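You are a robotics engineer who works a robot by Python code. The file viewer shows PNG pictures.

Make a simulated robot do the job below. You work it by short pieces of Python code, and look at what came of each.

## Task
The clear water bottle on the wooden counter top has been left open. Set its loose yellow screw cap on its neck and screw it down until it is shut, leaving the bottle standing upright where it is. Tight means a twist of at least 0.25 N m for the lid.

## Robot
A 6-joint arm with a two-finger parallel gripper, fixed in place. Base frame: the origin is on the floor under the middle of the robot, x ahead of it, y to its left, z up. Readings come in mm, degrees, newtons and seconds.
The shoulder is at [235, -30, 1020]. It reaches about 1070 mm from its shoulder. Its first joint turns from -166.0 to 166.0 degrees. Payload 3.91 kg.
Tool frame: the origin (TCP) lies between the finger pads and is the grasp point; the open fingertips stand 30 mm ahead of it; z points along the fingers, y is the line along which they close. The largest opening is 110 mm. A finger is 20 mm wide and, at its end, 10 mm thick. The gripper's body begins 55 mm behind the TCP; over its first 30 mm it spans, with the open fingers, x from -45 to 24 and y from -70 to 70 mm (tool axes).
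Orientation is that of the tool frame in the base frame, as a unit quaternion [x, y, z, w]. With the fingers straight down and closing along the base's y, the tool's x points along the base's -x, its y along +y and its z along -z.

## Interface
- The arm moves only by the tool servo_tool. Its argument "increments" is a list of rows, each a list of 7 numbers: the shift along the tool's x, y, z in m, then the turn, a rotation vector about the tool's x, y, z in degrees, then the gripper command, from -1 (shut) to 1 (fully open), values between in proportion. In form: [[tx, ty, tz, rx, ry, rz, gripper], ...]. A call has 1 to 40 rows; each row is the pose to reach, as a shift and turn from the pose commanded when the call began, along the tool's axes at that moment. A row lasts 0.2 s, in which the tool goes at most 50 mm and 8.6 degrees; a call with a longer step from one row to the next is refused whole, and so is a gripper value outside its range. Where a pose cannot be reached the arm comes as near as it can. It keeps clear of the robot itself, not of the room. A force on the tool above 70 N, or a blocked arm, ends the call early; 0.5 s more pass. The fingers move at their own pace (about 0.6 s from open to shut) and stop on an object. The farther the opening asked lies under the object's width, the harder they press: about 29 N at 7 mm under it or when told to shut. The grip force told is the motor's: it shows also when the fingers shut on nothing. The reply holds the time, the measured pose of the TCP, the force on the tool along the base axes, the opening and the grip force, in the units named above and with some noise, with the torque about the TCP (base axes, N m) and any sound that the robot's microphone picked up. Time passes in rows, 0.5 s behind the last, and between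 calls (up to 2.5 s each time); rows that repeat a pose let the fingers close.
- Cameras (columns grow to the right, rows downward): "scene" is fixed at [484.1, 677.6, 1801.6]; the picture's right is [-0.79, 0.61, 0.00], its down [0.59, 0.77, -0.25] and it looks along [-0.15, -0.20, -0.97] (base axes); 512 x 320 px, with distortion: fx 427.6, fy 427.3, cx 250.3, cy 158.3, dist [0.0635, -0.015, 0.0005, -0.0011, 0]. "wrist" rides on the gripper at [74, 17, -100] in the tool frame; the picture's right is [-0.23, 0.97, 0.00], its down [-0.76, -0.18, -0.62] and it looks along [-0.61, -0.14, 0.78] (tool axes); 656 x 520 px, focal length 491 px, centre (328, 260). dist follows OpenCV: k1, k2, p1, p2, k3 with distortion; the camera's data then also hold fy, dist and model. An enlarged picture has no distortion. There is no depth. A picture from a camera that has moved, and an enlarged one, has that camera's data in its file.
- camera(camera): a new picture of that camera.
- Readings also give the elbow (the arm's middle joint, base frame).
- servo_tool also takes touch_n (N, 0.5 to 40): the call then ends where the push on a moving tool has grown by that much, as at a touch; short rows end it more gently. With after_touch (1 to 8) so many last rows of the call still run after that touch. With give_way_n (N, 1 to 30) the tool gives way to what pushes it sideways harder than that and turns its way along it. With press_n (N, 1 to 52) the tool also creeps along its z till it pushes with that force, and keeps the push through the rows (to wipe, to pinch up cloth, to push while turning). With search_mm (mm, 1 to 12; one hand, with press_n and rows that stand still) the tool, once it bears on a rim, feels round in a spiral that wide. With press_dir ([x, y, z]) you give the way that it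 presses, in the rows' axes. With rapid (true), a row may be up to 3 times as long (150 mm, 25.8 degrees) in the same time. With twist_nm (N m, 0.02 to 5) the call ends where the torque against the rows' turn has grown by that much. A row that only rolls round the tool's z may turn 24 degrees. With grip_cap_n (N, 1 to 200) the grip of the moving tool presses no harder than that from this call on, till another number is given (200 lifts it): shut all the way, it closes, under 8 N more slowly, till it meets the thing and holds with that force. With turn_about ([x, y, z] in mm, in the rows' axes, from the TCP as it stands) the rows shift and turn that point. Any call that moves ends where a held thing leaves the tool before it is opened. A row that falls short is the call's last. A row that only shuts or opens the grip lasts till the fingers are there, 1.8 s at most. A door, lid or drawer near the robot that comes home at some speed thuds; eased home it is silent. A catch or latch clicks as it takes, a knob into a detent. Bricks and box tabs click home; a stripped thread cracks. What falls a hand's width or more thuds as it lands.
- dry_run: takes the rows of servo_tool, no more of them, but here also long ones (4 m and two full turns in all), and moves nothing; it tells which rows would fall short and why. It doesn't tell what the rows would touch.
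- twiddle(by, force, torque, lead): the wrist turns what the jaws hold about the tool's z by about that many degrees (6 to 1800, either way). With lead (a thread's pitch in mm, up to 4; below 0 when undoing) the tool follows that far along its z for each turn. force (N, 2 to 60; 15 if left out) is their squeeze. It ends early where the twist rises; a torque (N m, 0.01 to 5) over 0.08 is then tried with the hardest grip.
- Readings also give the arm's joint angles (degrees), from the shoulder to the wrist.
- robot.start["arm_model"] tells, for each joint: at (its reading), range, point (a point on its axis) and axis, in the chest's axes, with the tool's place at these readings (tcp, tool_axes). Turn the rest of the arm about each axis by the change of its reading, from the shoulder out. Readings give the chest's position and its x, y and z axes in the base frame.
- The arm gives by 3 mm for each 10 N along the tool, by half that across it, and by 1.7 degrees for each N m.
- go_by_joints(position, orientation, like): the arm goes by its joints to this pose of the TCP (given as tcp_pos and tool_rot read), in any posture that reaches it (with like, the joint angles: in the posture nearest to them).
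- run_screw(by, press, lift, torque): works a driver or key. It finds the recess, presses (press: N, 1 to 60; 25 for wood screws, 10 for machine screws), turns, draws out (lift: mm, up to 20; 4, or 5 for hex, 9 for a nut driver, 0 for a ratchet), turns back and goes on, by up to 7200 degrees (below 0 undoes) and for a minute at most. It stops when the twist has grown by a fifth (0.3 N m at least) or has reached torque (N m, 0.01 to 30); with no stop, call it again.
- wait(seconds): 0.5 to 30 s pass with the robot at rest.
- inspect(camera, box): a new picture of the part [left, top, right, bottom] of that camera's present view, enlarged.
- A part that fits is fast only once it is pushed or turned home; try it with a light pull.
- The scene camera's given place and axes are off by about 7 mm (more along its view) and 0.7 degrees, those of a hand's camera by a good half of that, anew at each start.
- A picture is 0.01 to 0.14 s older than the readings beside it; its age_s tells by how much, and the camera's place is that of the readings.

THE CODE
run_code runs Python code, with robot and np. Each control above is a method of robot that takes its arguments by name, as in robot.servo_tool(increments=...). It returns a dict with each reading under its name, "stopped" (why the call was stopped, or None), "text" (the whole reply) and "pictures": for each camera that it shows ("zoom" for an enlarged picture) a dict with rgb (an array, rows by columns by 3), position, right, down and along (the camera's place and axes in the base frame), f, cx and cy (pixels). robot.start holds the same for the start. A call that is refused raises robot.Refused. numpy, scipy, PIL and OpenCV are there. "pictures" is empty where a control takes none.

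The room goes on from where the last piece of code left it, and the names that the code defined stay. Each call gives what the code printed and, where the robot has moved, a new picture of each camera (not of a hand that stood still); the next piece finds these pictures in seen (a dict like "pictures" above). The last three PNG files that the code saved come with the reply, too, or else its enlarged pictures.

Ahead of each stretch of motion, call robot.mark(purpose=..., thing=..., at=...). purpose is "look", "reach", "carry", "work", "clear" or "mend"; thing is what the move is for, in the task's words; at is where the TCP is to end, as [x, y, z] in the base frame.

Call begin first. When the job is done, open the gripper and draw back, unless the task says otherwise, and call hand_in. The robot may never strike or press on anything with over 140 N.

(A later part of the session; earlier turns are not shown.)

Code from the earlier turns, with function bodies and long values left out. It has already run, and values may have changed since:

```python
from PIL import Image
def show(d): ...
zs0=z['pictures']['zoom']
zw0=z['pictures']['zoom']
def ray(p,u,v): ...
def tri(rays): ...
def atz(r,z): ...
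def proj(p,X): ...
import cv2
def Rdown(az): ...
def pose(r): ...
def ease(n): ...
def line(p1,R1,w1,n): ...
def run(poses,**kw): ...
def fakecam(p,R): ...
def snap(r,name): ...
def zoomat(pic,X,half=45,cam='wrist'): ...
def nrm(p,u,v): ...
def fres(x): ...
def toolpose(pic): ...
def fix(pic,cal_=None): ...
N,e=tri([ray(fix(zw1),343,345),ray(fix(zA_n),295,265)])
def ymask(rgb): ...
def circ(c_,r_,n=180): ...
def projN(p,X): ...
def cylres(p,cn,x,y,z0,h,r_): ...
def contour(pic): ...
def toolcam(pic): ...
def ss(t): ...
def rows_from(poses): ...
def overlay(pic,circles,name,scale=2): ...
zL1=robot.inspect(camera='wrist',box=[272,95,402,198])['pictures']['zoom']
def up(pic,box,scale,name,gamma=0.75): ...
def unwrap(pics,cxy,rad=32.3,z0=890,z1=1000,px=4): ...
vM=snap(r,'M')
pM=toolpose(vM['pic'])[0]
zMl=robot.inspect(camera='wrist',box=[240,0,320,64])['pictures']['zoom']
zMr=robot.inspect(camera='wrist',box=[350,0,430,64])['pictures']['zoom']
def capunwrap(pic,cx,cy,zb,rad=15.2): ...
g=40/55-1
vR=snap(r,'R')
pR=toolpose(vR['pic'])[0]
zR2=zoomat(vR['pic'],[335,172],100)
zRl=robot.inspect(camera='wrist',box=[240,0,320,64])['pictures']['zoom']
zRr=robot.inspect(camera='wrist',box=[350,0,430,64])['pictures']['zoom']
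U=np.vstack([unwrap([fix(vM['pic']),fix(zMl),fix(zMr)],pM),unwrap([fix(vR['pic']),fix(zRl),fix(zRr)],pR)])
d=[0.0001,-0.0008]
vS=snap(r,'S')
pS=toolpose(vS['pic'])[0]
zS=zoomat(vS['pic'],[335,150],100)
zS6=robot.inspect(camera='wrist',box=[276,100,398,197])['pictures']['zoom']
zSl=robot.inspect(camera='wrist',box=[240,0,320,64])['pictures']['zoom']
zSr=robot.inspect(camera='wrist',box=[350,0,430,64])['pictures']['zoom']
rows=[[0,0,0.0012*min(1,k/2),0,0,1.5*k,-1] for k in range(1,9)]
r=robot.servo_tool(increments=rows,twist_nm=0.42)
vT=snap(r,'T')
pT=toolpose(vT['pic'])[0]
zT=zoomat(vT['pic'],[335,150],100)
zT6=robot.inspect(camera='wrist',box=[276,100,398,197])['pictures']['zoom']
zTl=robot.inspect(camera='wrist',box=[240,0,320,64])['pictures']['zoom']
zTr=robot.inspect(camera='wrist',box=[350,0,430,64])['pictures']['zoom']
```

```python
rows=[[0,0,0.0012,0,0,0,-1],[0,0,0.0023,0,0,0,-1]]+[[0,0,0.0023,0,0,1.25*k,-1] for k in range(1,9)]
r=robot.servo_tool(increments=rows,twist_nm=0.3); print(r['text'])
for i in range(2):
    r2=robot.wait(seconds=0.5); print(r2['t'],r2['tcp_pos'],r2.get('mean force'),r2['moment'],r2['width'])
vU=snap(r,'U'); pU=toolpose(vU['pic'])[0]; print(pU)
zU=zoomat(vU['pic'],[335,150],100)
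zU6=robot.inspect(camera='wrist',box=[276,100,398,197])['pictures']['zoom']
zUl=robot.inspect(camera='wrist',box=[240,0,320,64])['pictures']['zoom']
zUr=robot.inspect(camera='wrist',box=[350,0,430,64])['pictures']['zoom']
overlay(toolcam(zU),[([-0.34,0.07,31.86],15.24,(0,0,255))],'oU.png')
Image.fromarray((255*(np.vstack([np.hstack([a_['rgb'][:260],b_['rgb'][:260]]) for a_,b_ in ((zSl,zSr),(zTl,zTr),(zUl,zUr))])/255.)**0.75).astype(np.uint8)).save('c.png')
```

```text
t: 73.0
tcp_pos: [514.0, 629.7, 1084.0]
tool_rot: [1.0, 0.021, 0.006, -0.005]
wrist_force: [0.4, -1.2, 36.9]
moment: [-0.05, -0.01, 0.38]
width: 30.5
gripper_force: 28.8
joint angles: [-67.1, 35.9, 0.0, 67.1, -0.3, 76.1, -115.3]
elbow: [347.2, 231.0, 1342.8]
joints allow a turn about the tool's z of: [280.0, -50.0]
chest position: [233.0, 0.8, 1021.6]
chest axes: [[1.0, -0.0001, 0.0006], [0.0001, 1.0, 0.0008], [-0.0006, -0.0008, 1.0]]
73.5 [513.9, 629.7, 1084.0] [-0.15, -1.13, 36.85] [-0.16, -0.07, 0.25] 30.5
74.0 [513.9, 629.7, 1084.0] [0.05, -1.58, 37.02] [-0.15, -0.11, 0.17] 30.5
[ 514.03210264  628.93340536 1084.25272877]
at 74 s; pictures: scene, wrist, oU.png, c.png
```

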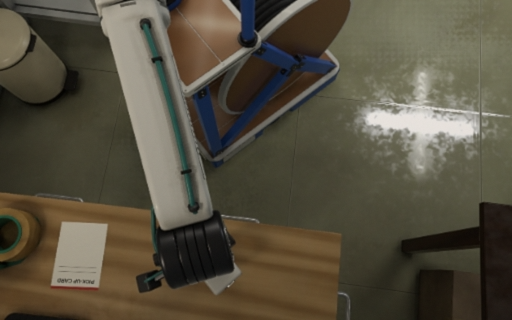

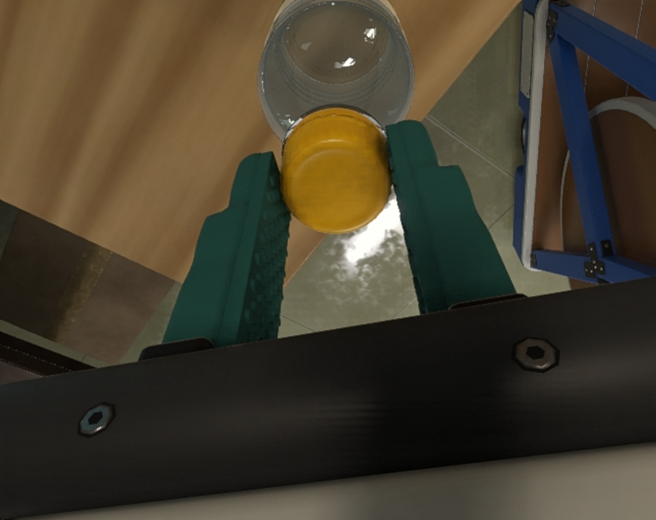

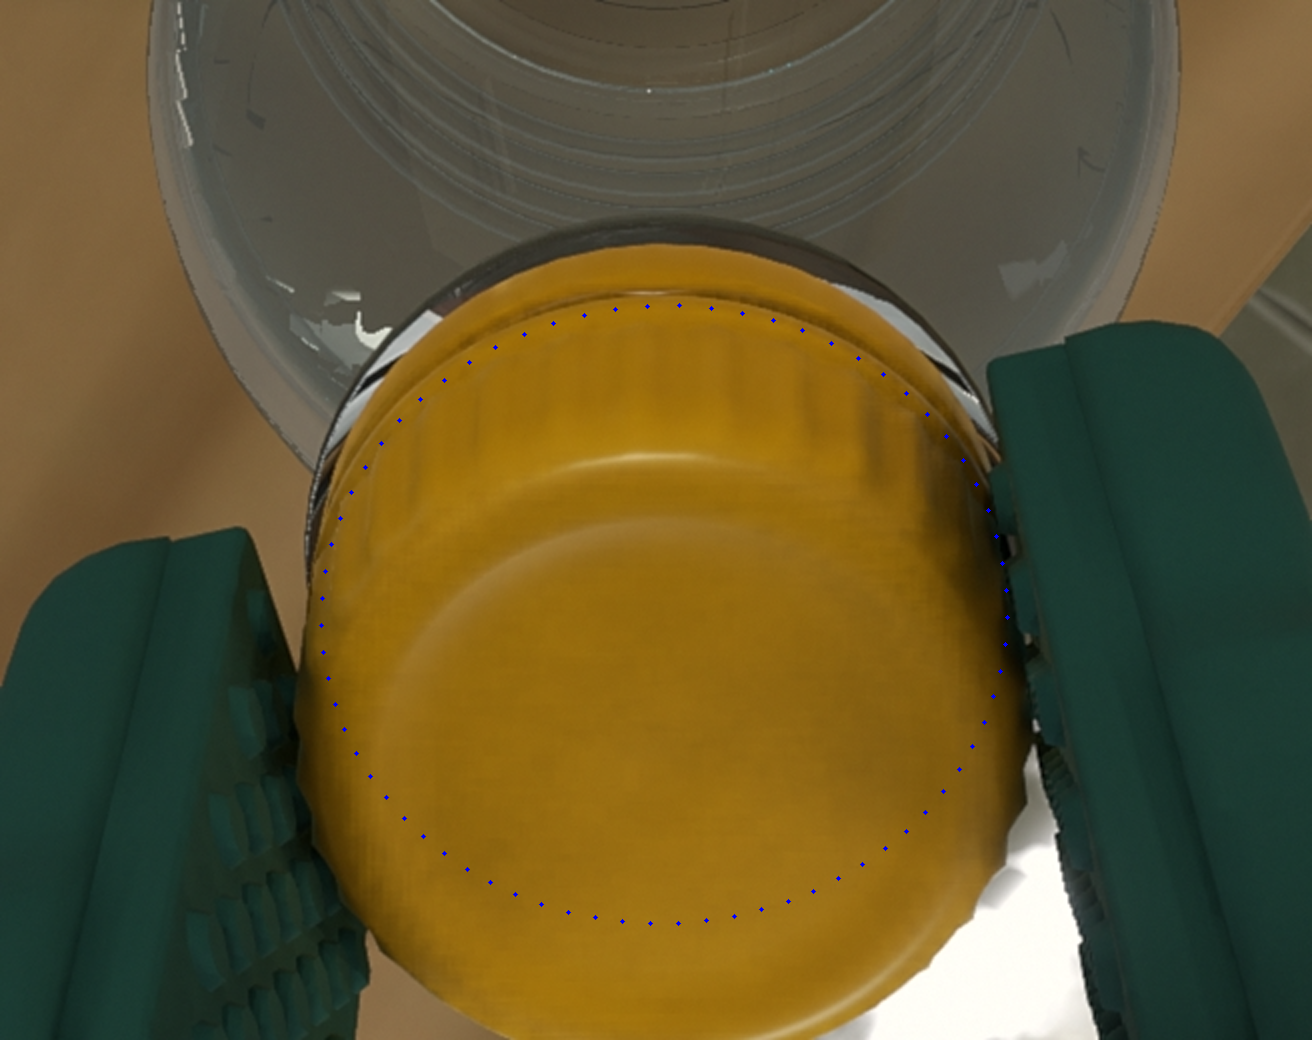

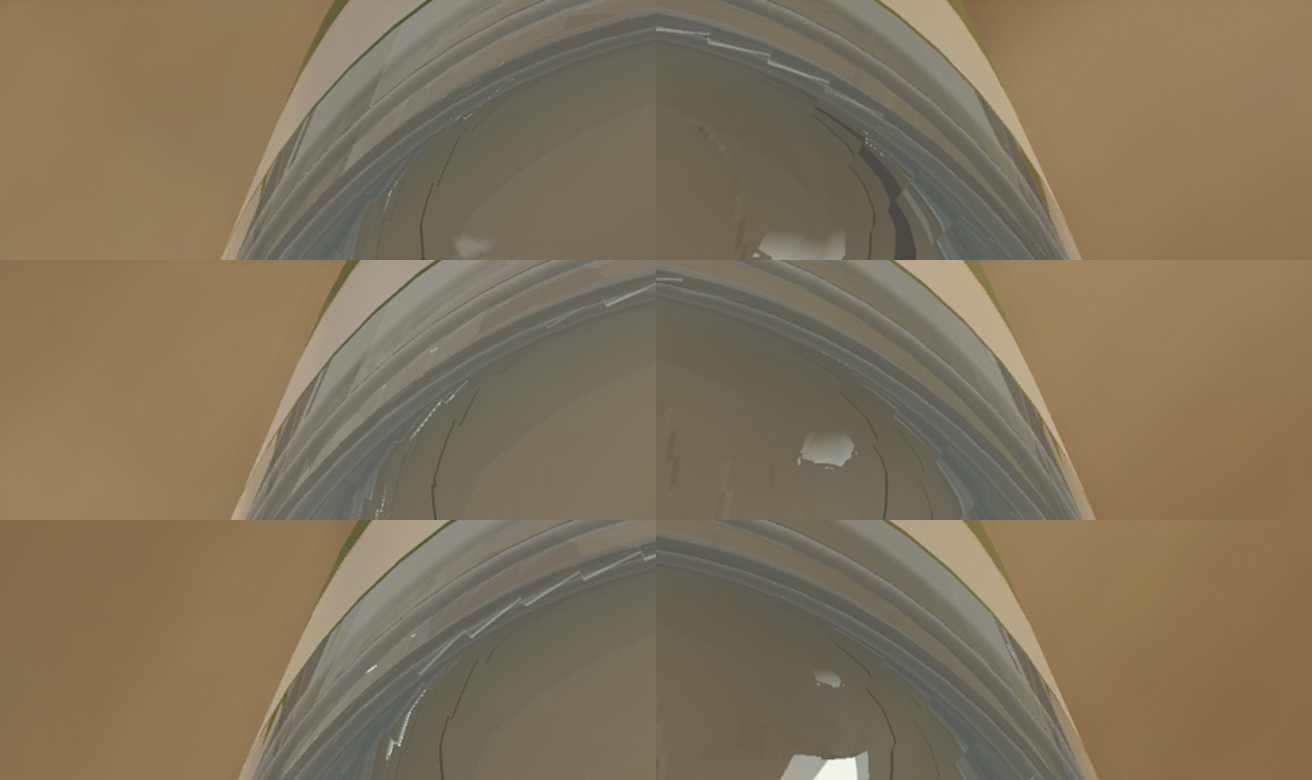

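```python
ims=[cv2.resize(z_['rgb'][20:200,60:600],None,fx=2.2,fy=1.8,interpolation=cv2.INTER_CUBIC) for z_ in (zS6,zT6,zU6)]
Image.fromarray((255*(np.vstack(ims)/255.)**0.8).astype(np.uint8)).save('a.png')
for nm,z_,zb in (('L',zL1,31.8),('S',zS6,31.0),('T',zT6,30.9),('U',zU6,30.4)):
    o=capunwrap(z_,0.6,0.07,zb)
    print(nm,end=' ')
    for c0 in (330,480,630,780,930):
        seg=o[:,c0-40:c0+40].astype(float).mean(1)
        yel=seg[:,0]-seg[:,2]; lum=seg[:,0]
        i0=np.argmax(np.diff(yel)[:30]); 
        dl=np.diff(lum); j=38+np.argmax(dl[38:66])
        def sub(a,i): 
            return i+0.5*(a[i-1]-a[i+1])/(a[i-1]-2*a[i]+a[i+1]) if i>0 else i
        print(round((sub(dl,j)-sub(np.diff(yel),i0))*0.125,2),end=' ')
    print()
```

```text
L 3.64 3.16 3.07 4.5 4.72 
S 5.22 5.4 5.53 5.63 5.57 
T 5.05 5.27 5.48 5.58 5.61 
U 4.94 5.28 5.42 5.54 5.55
at 74 s; pictures: a.png
```

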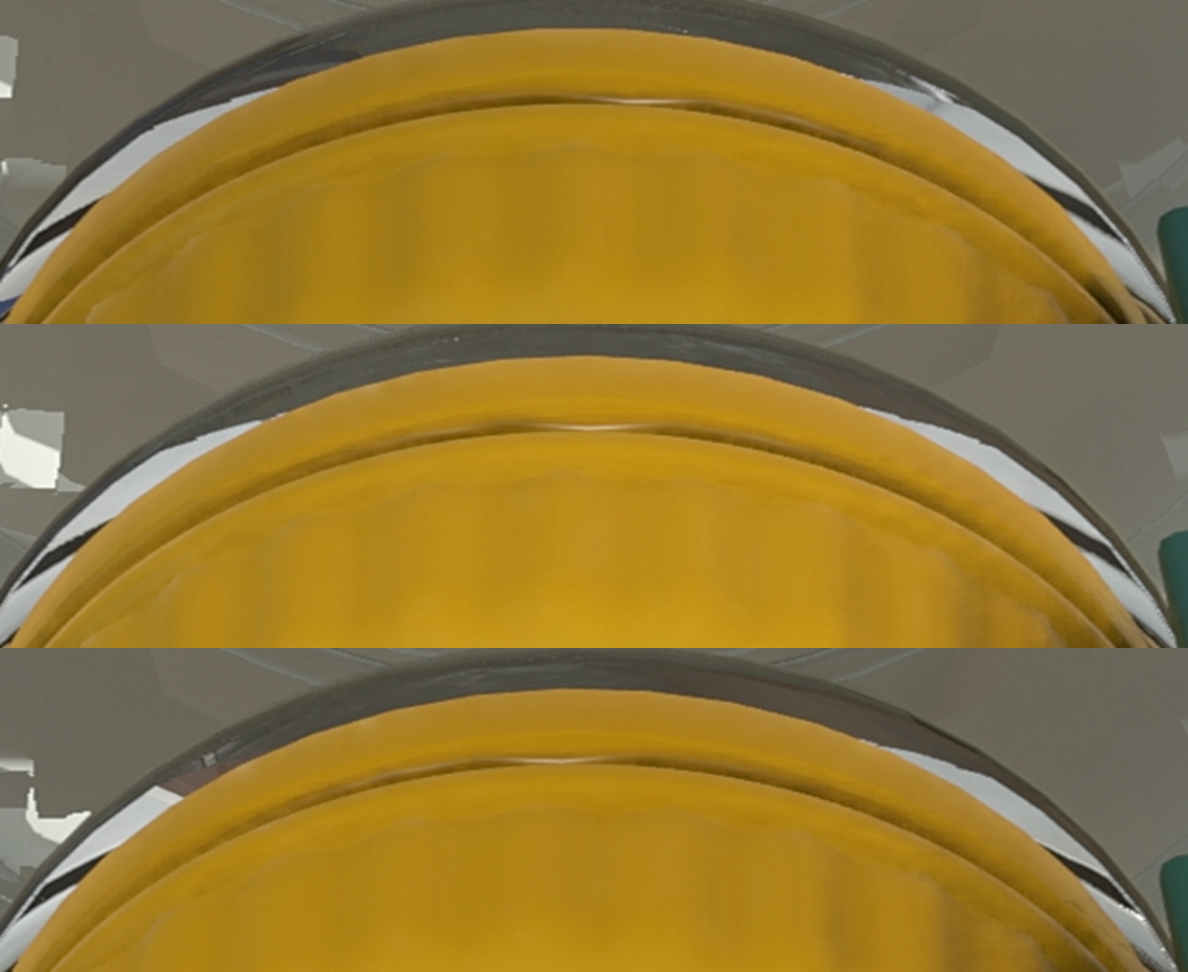

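```python
robot.mark(purpose='clear',thing='yellow screw cap',at=[590,605,1235])
pc,Rc=pose(r2); Rc=Rdown(182.4)
rows=[[0,0,-z_/1000,0,0,0,-1] for z_ in (3,9,15,18.5,19.4)]
g=60/55-1
rows+=[[0,0,-0.0194,0,0,0,g],[0,0,-0.0194,0,0,0,g]]
n=11
for k in range(1,n+1):
    dz=151*ss(k/n); dxy=np.array([76,-24])*ss((k-3)/(n-3))
    d_=Rc.T@np.array([*dxy,dz+19.4])/1000
    rows.append([*map(float,d_),0,0,0,float(g+(1-g)*ss(k/8))])
print(robot.dry_run(increments=rows)['text'])
r=robot.servo_tool(increments=rows); print(r['text'])
vV=snap(r,'V'); pV=toolpose(vV['pic'])[0]; print(pV)
zV_n=zoomat(fix(vV['pic']),[514,628,1055],55)
zV_b=zoomat(fix(vV['pic']),[514,628,960],140)
zVs=robot.inspect(camera='scene', box=[180,220,300,300])['pictures']['zoom']
```

```text
every row is in reach
t: 78.4
tcp_pos: [589.2, 605.3, 1235.4]
tool_rot: [1.0, 0.016, 0.003, -0.002]
wrist_force: [-0.2, 0.6, -0.1]
moment: [-0.01, -0.01, -0.01]
width: 107.7
gripper_force: 0.0
joint angles: [-60.9, 40.1, 0.0, 39.5, -0.1, 99.9, -120.9]
elbow: [382.0, 240.6, 1322.5]
joints allow a turn about the tool's z of: [290.0, -50.0]
chest position: [235.7, 0.1, 1019.2]
chest axes: [[1.0, 0.0, -0.0001], [0.0, 1.0, -0.0002], [0.0001, 0.0002, 1.0]]
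[ 588.3824886   603.82939106 1235.64324074]
at 78 s; pictures: scene, wrist, 135_zoom.png, 136_zoom.png, 137_zoom.png
```

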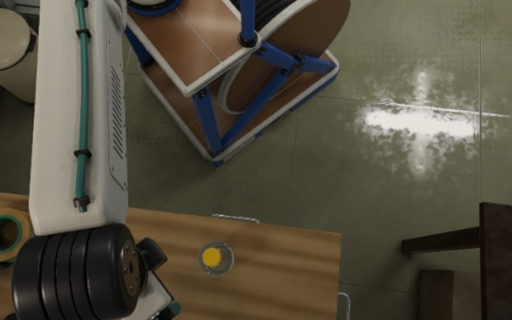

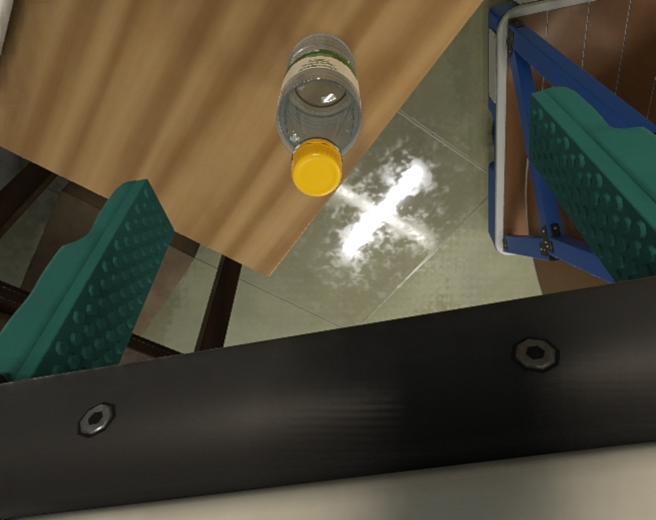

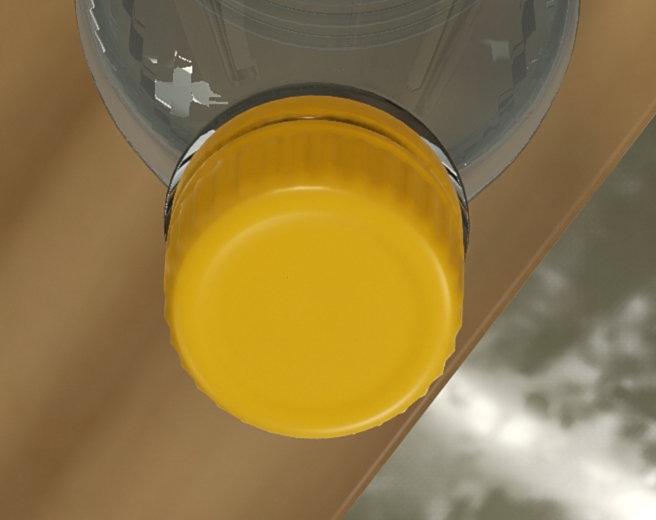

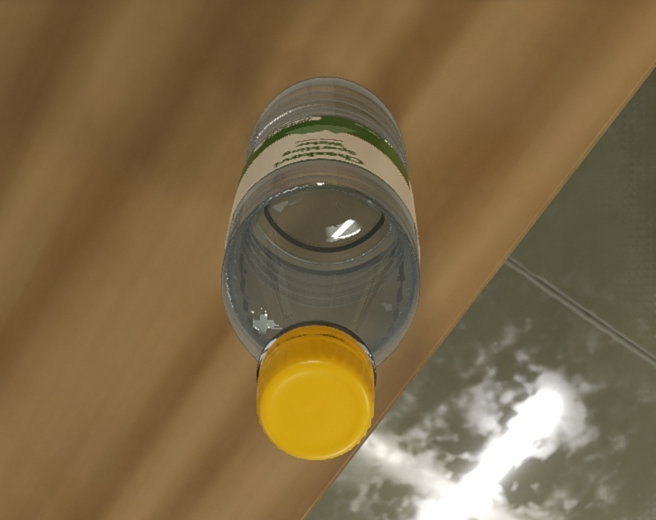

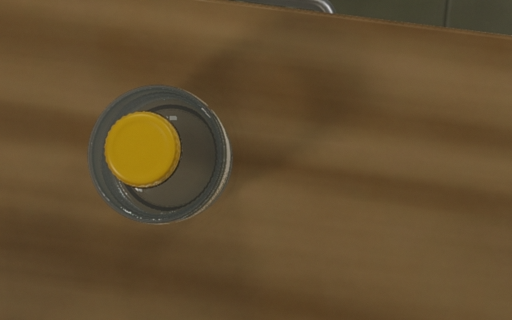

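```python
zVl=zoomat(fix(vV['pic']),[514,628,940],60)
U=np.vstack([unwrap([fix(zw0)],N),unwrap([fix(zVl)],[514,628.3])])
Image.fromarray((255*(np.roll(U,400,1)/255.)**0.75).astype(np.uint8)).save('c.png')
print('moved mm',np.linalg.norm(atz(ray(zs0,163.5,150),1000)-atz(ray(zVs,160,154),1000)).round(1))
```

```text
moved mm 2.3
at 78 s; pictures: c.png
```

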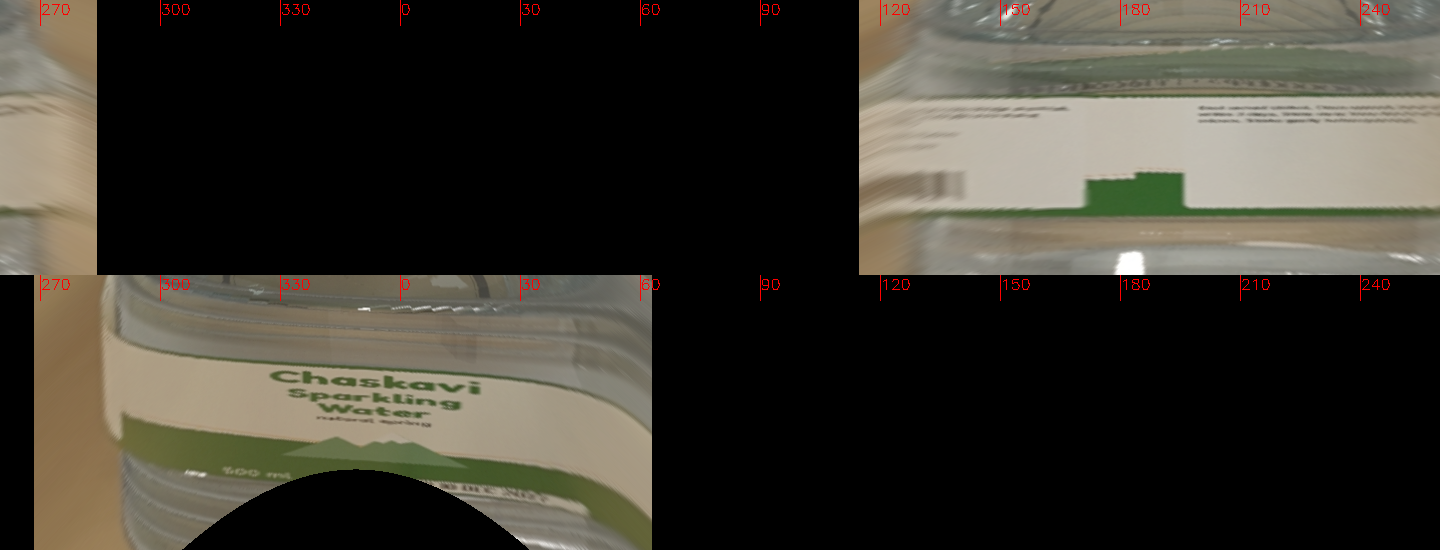

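Request:
hand_in()

```text
Handed in.
```

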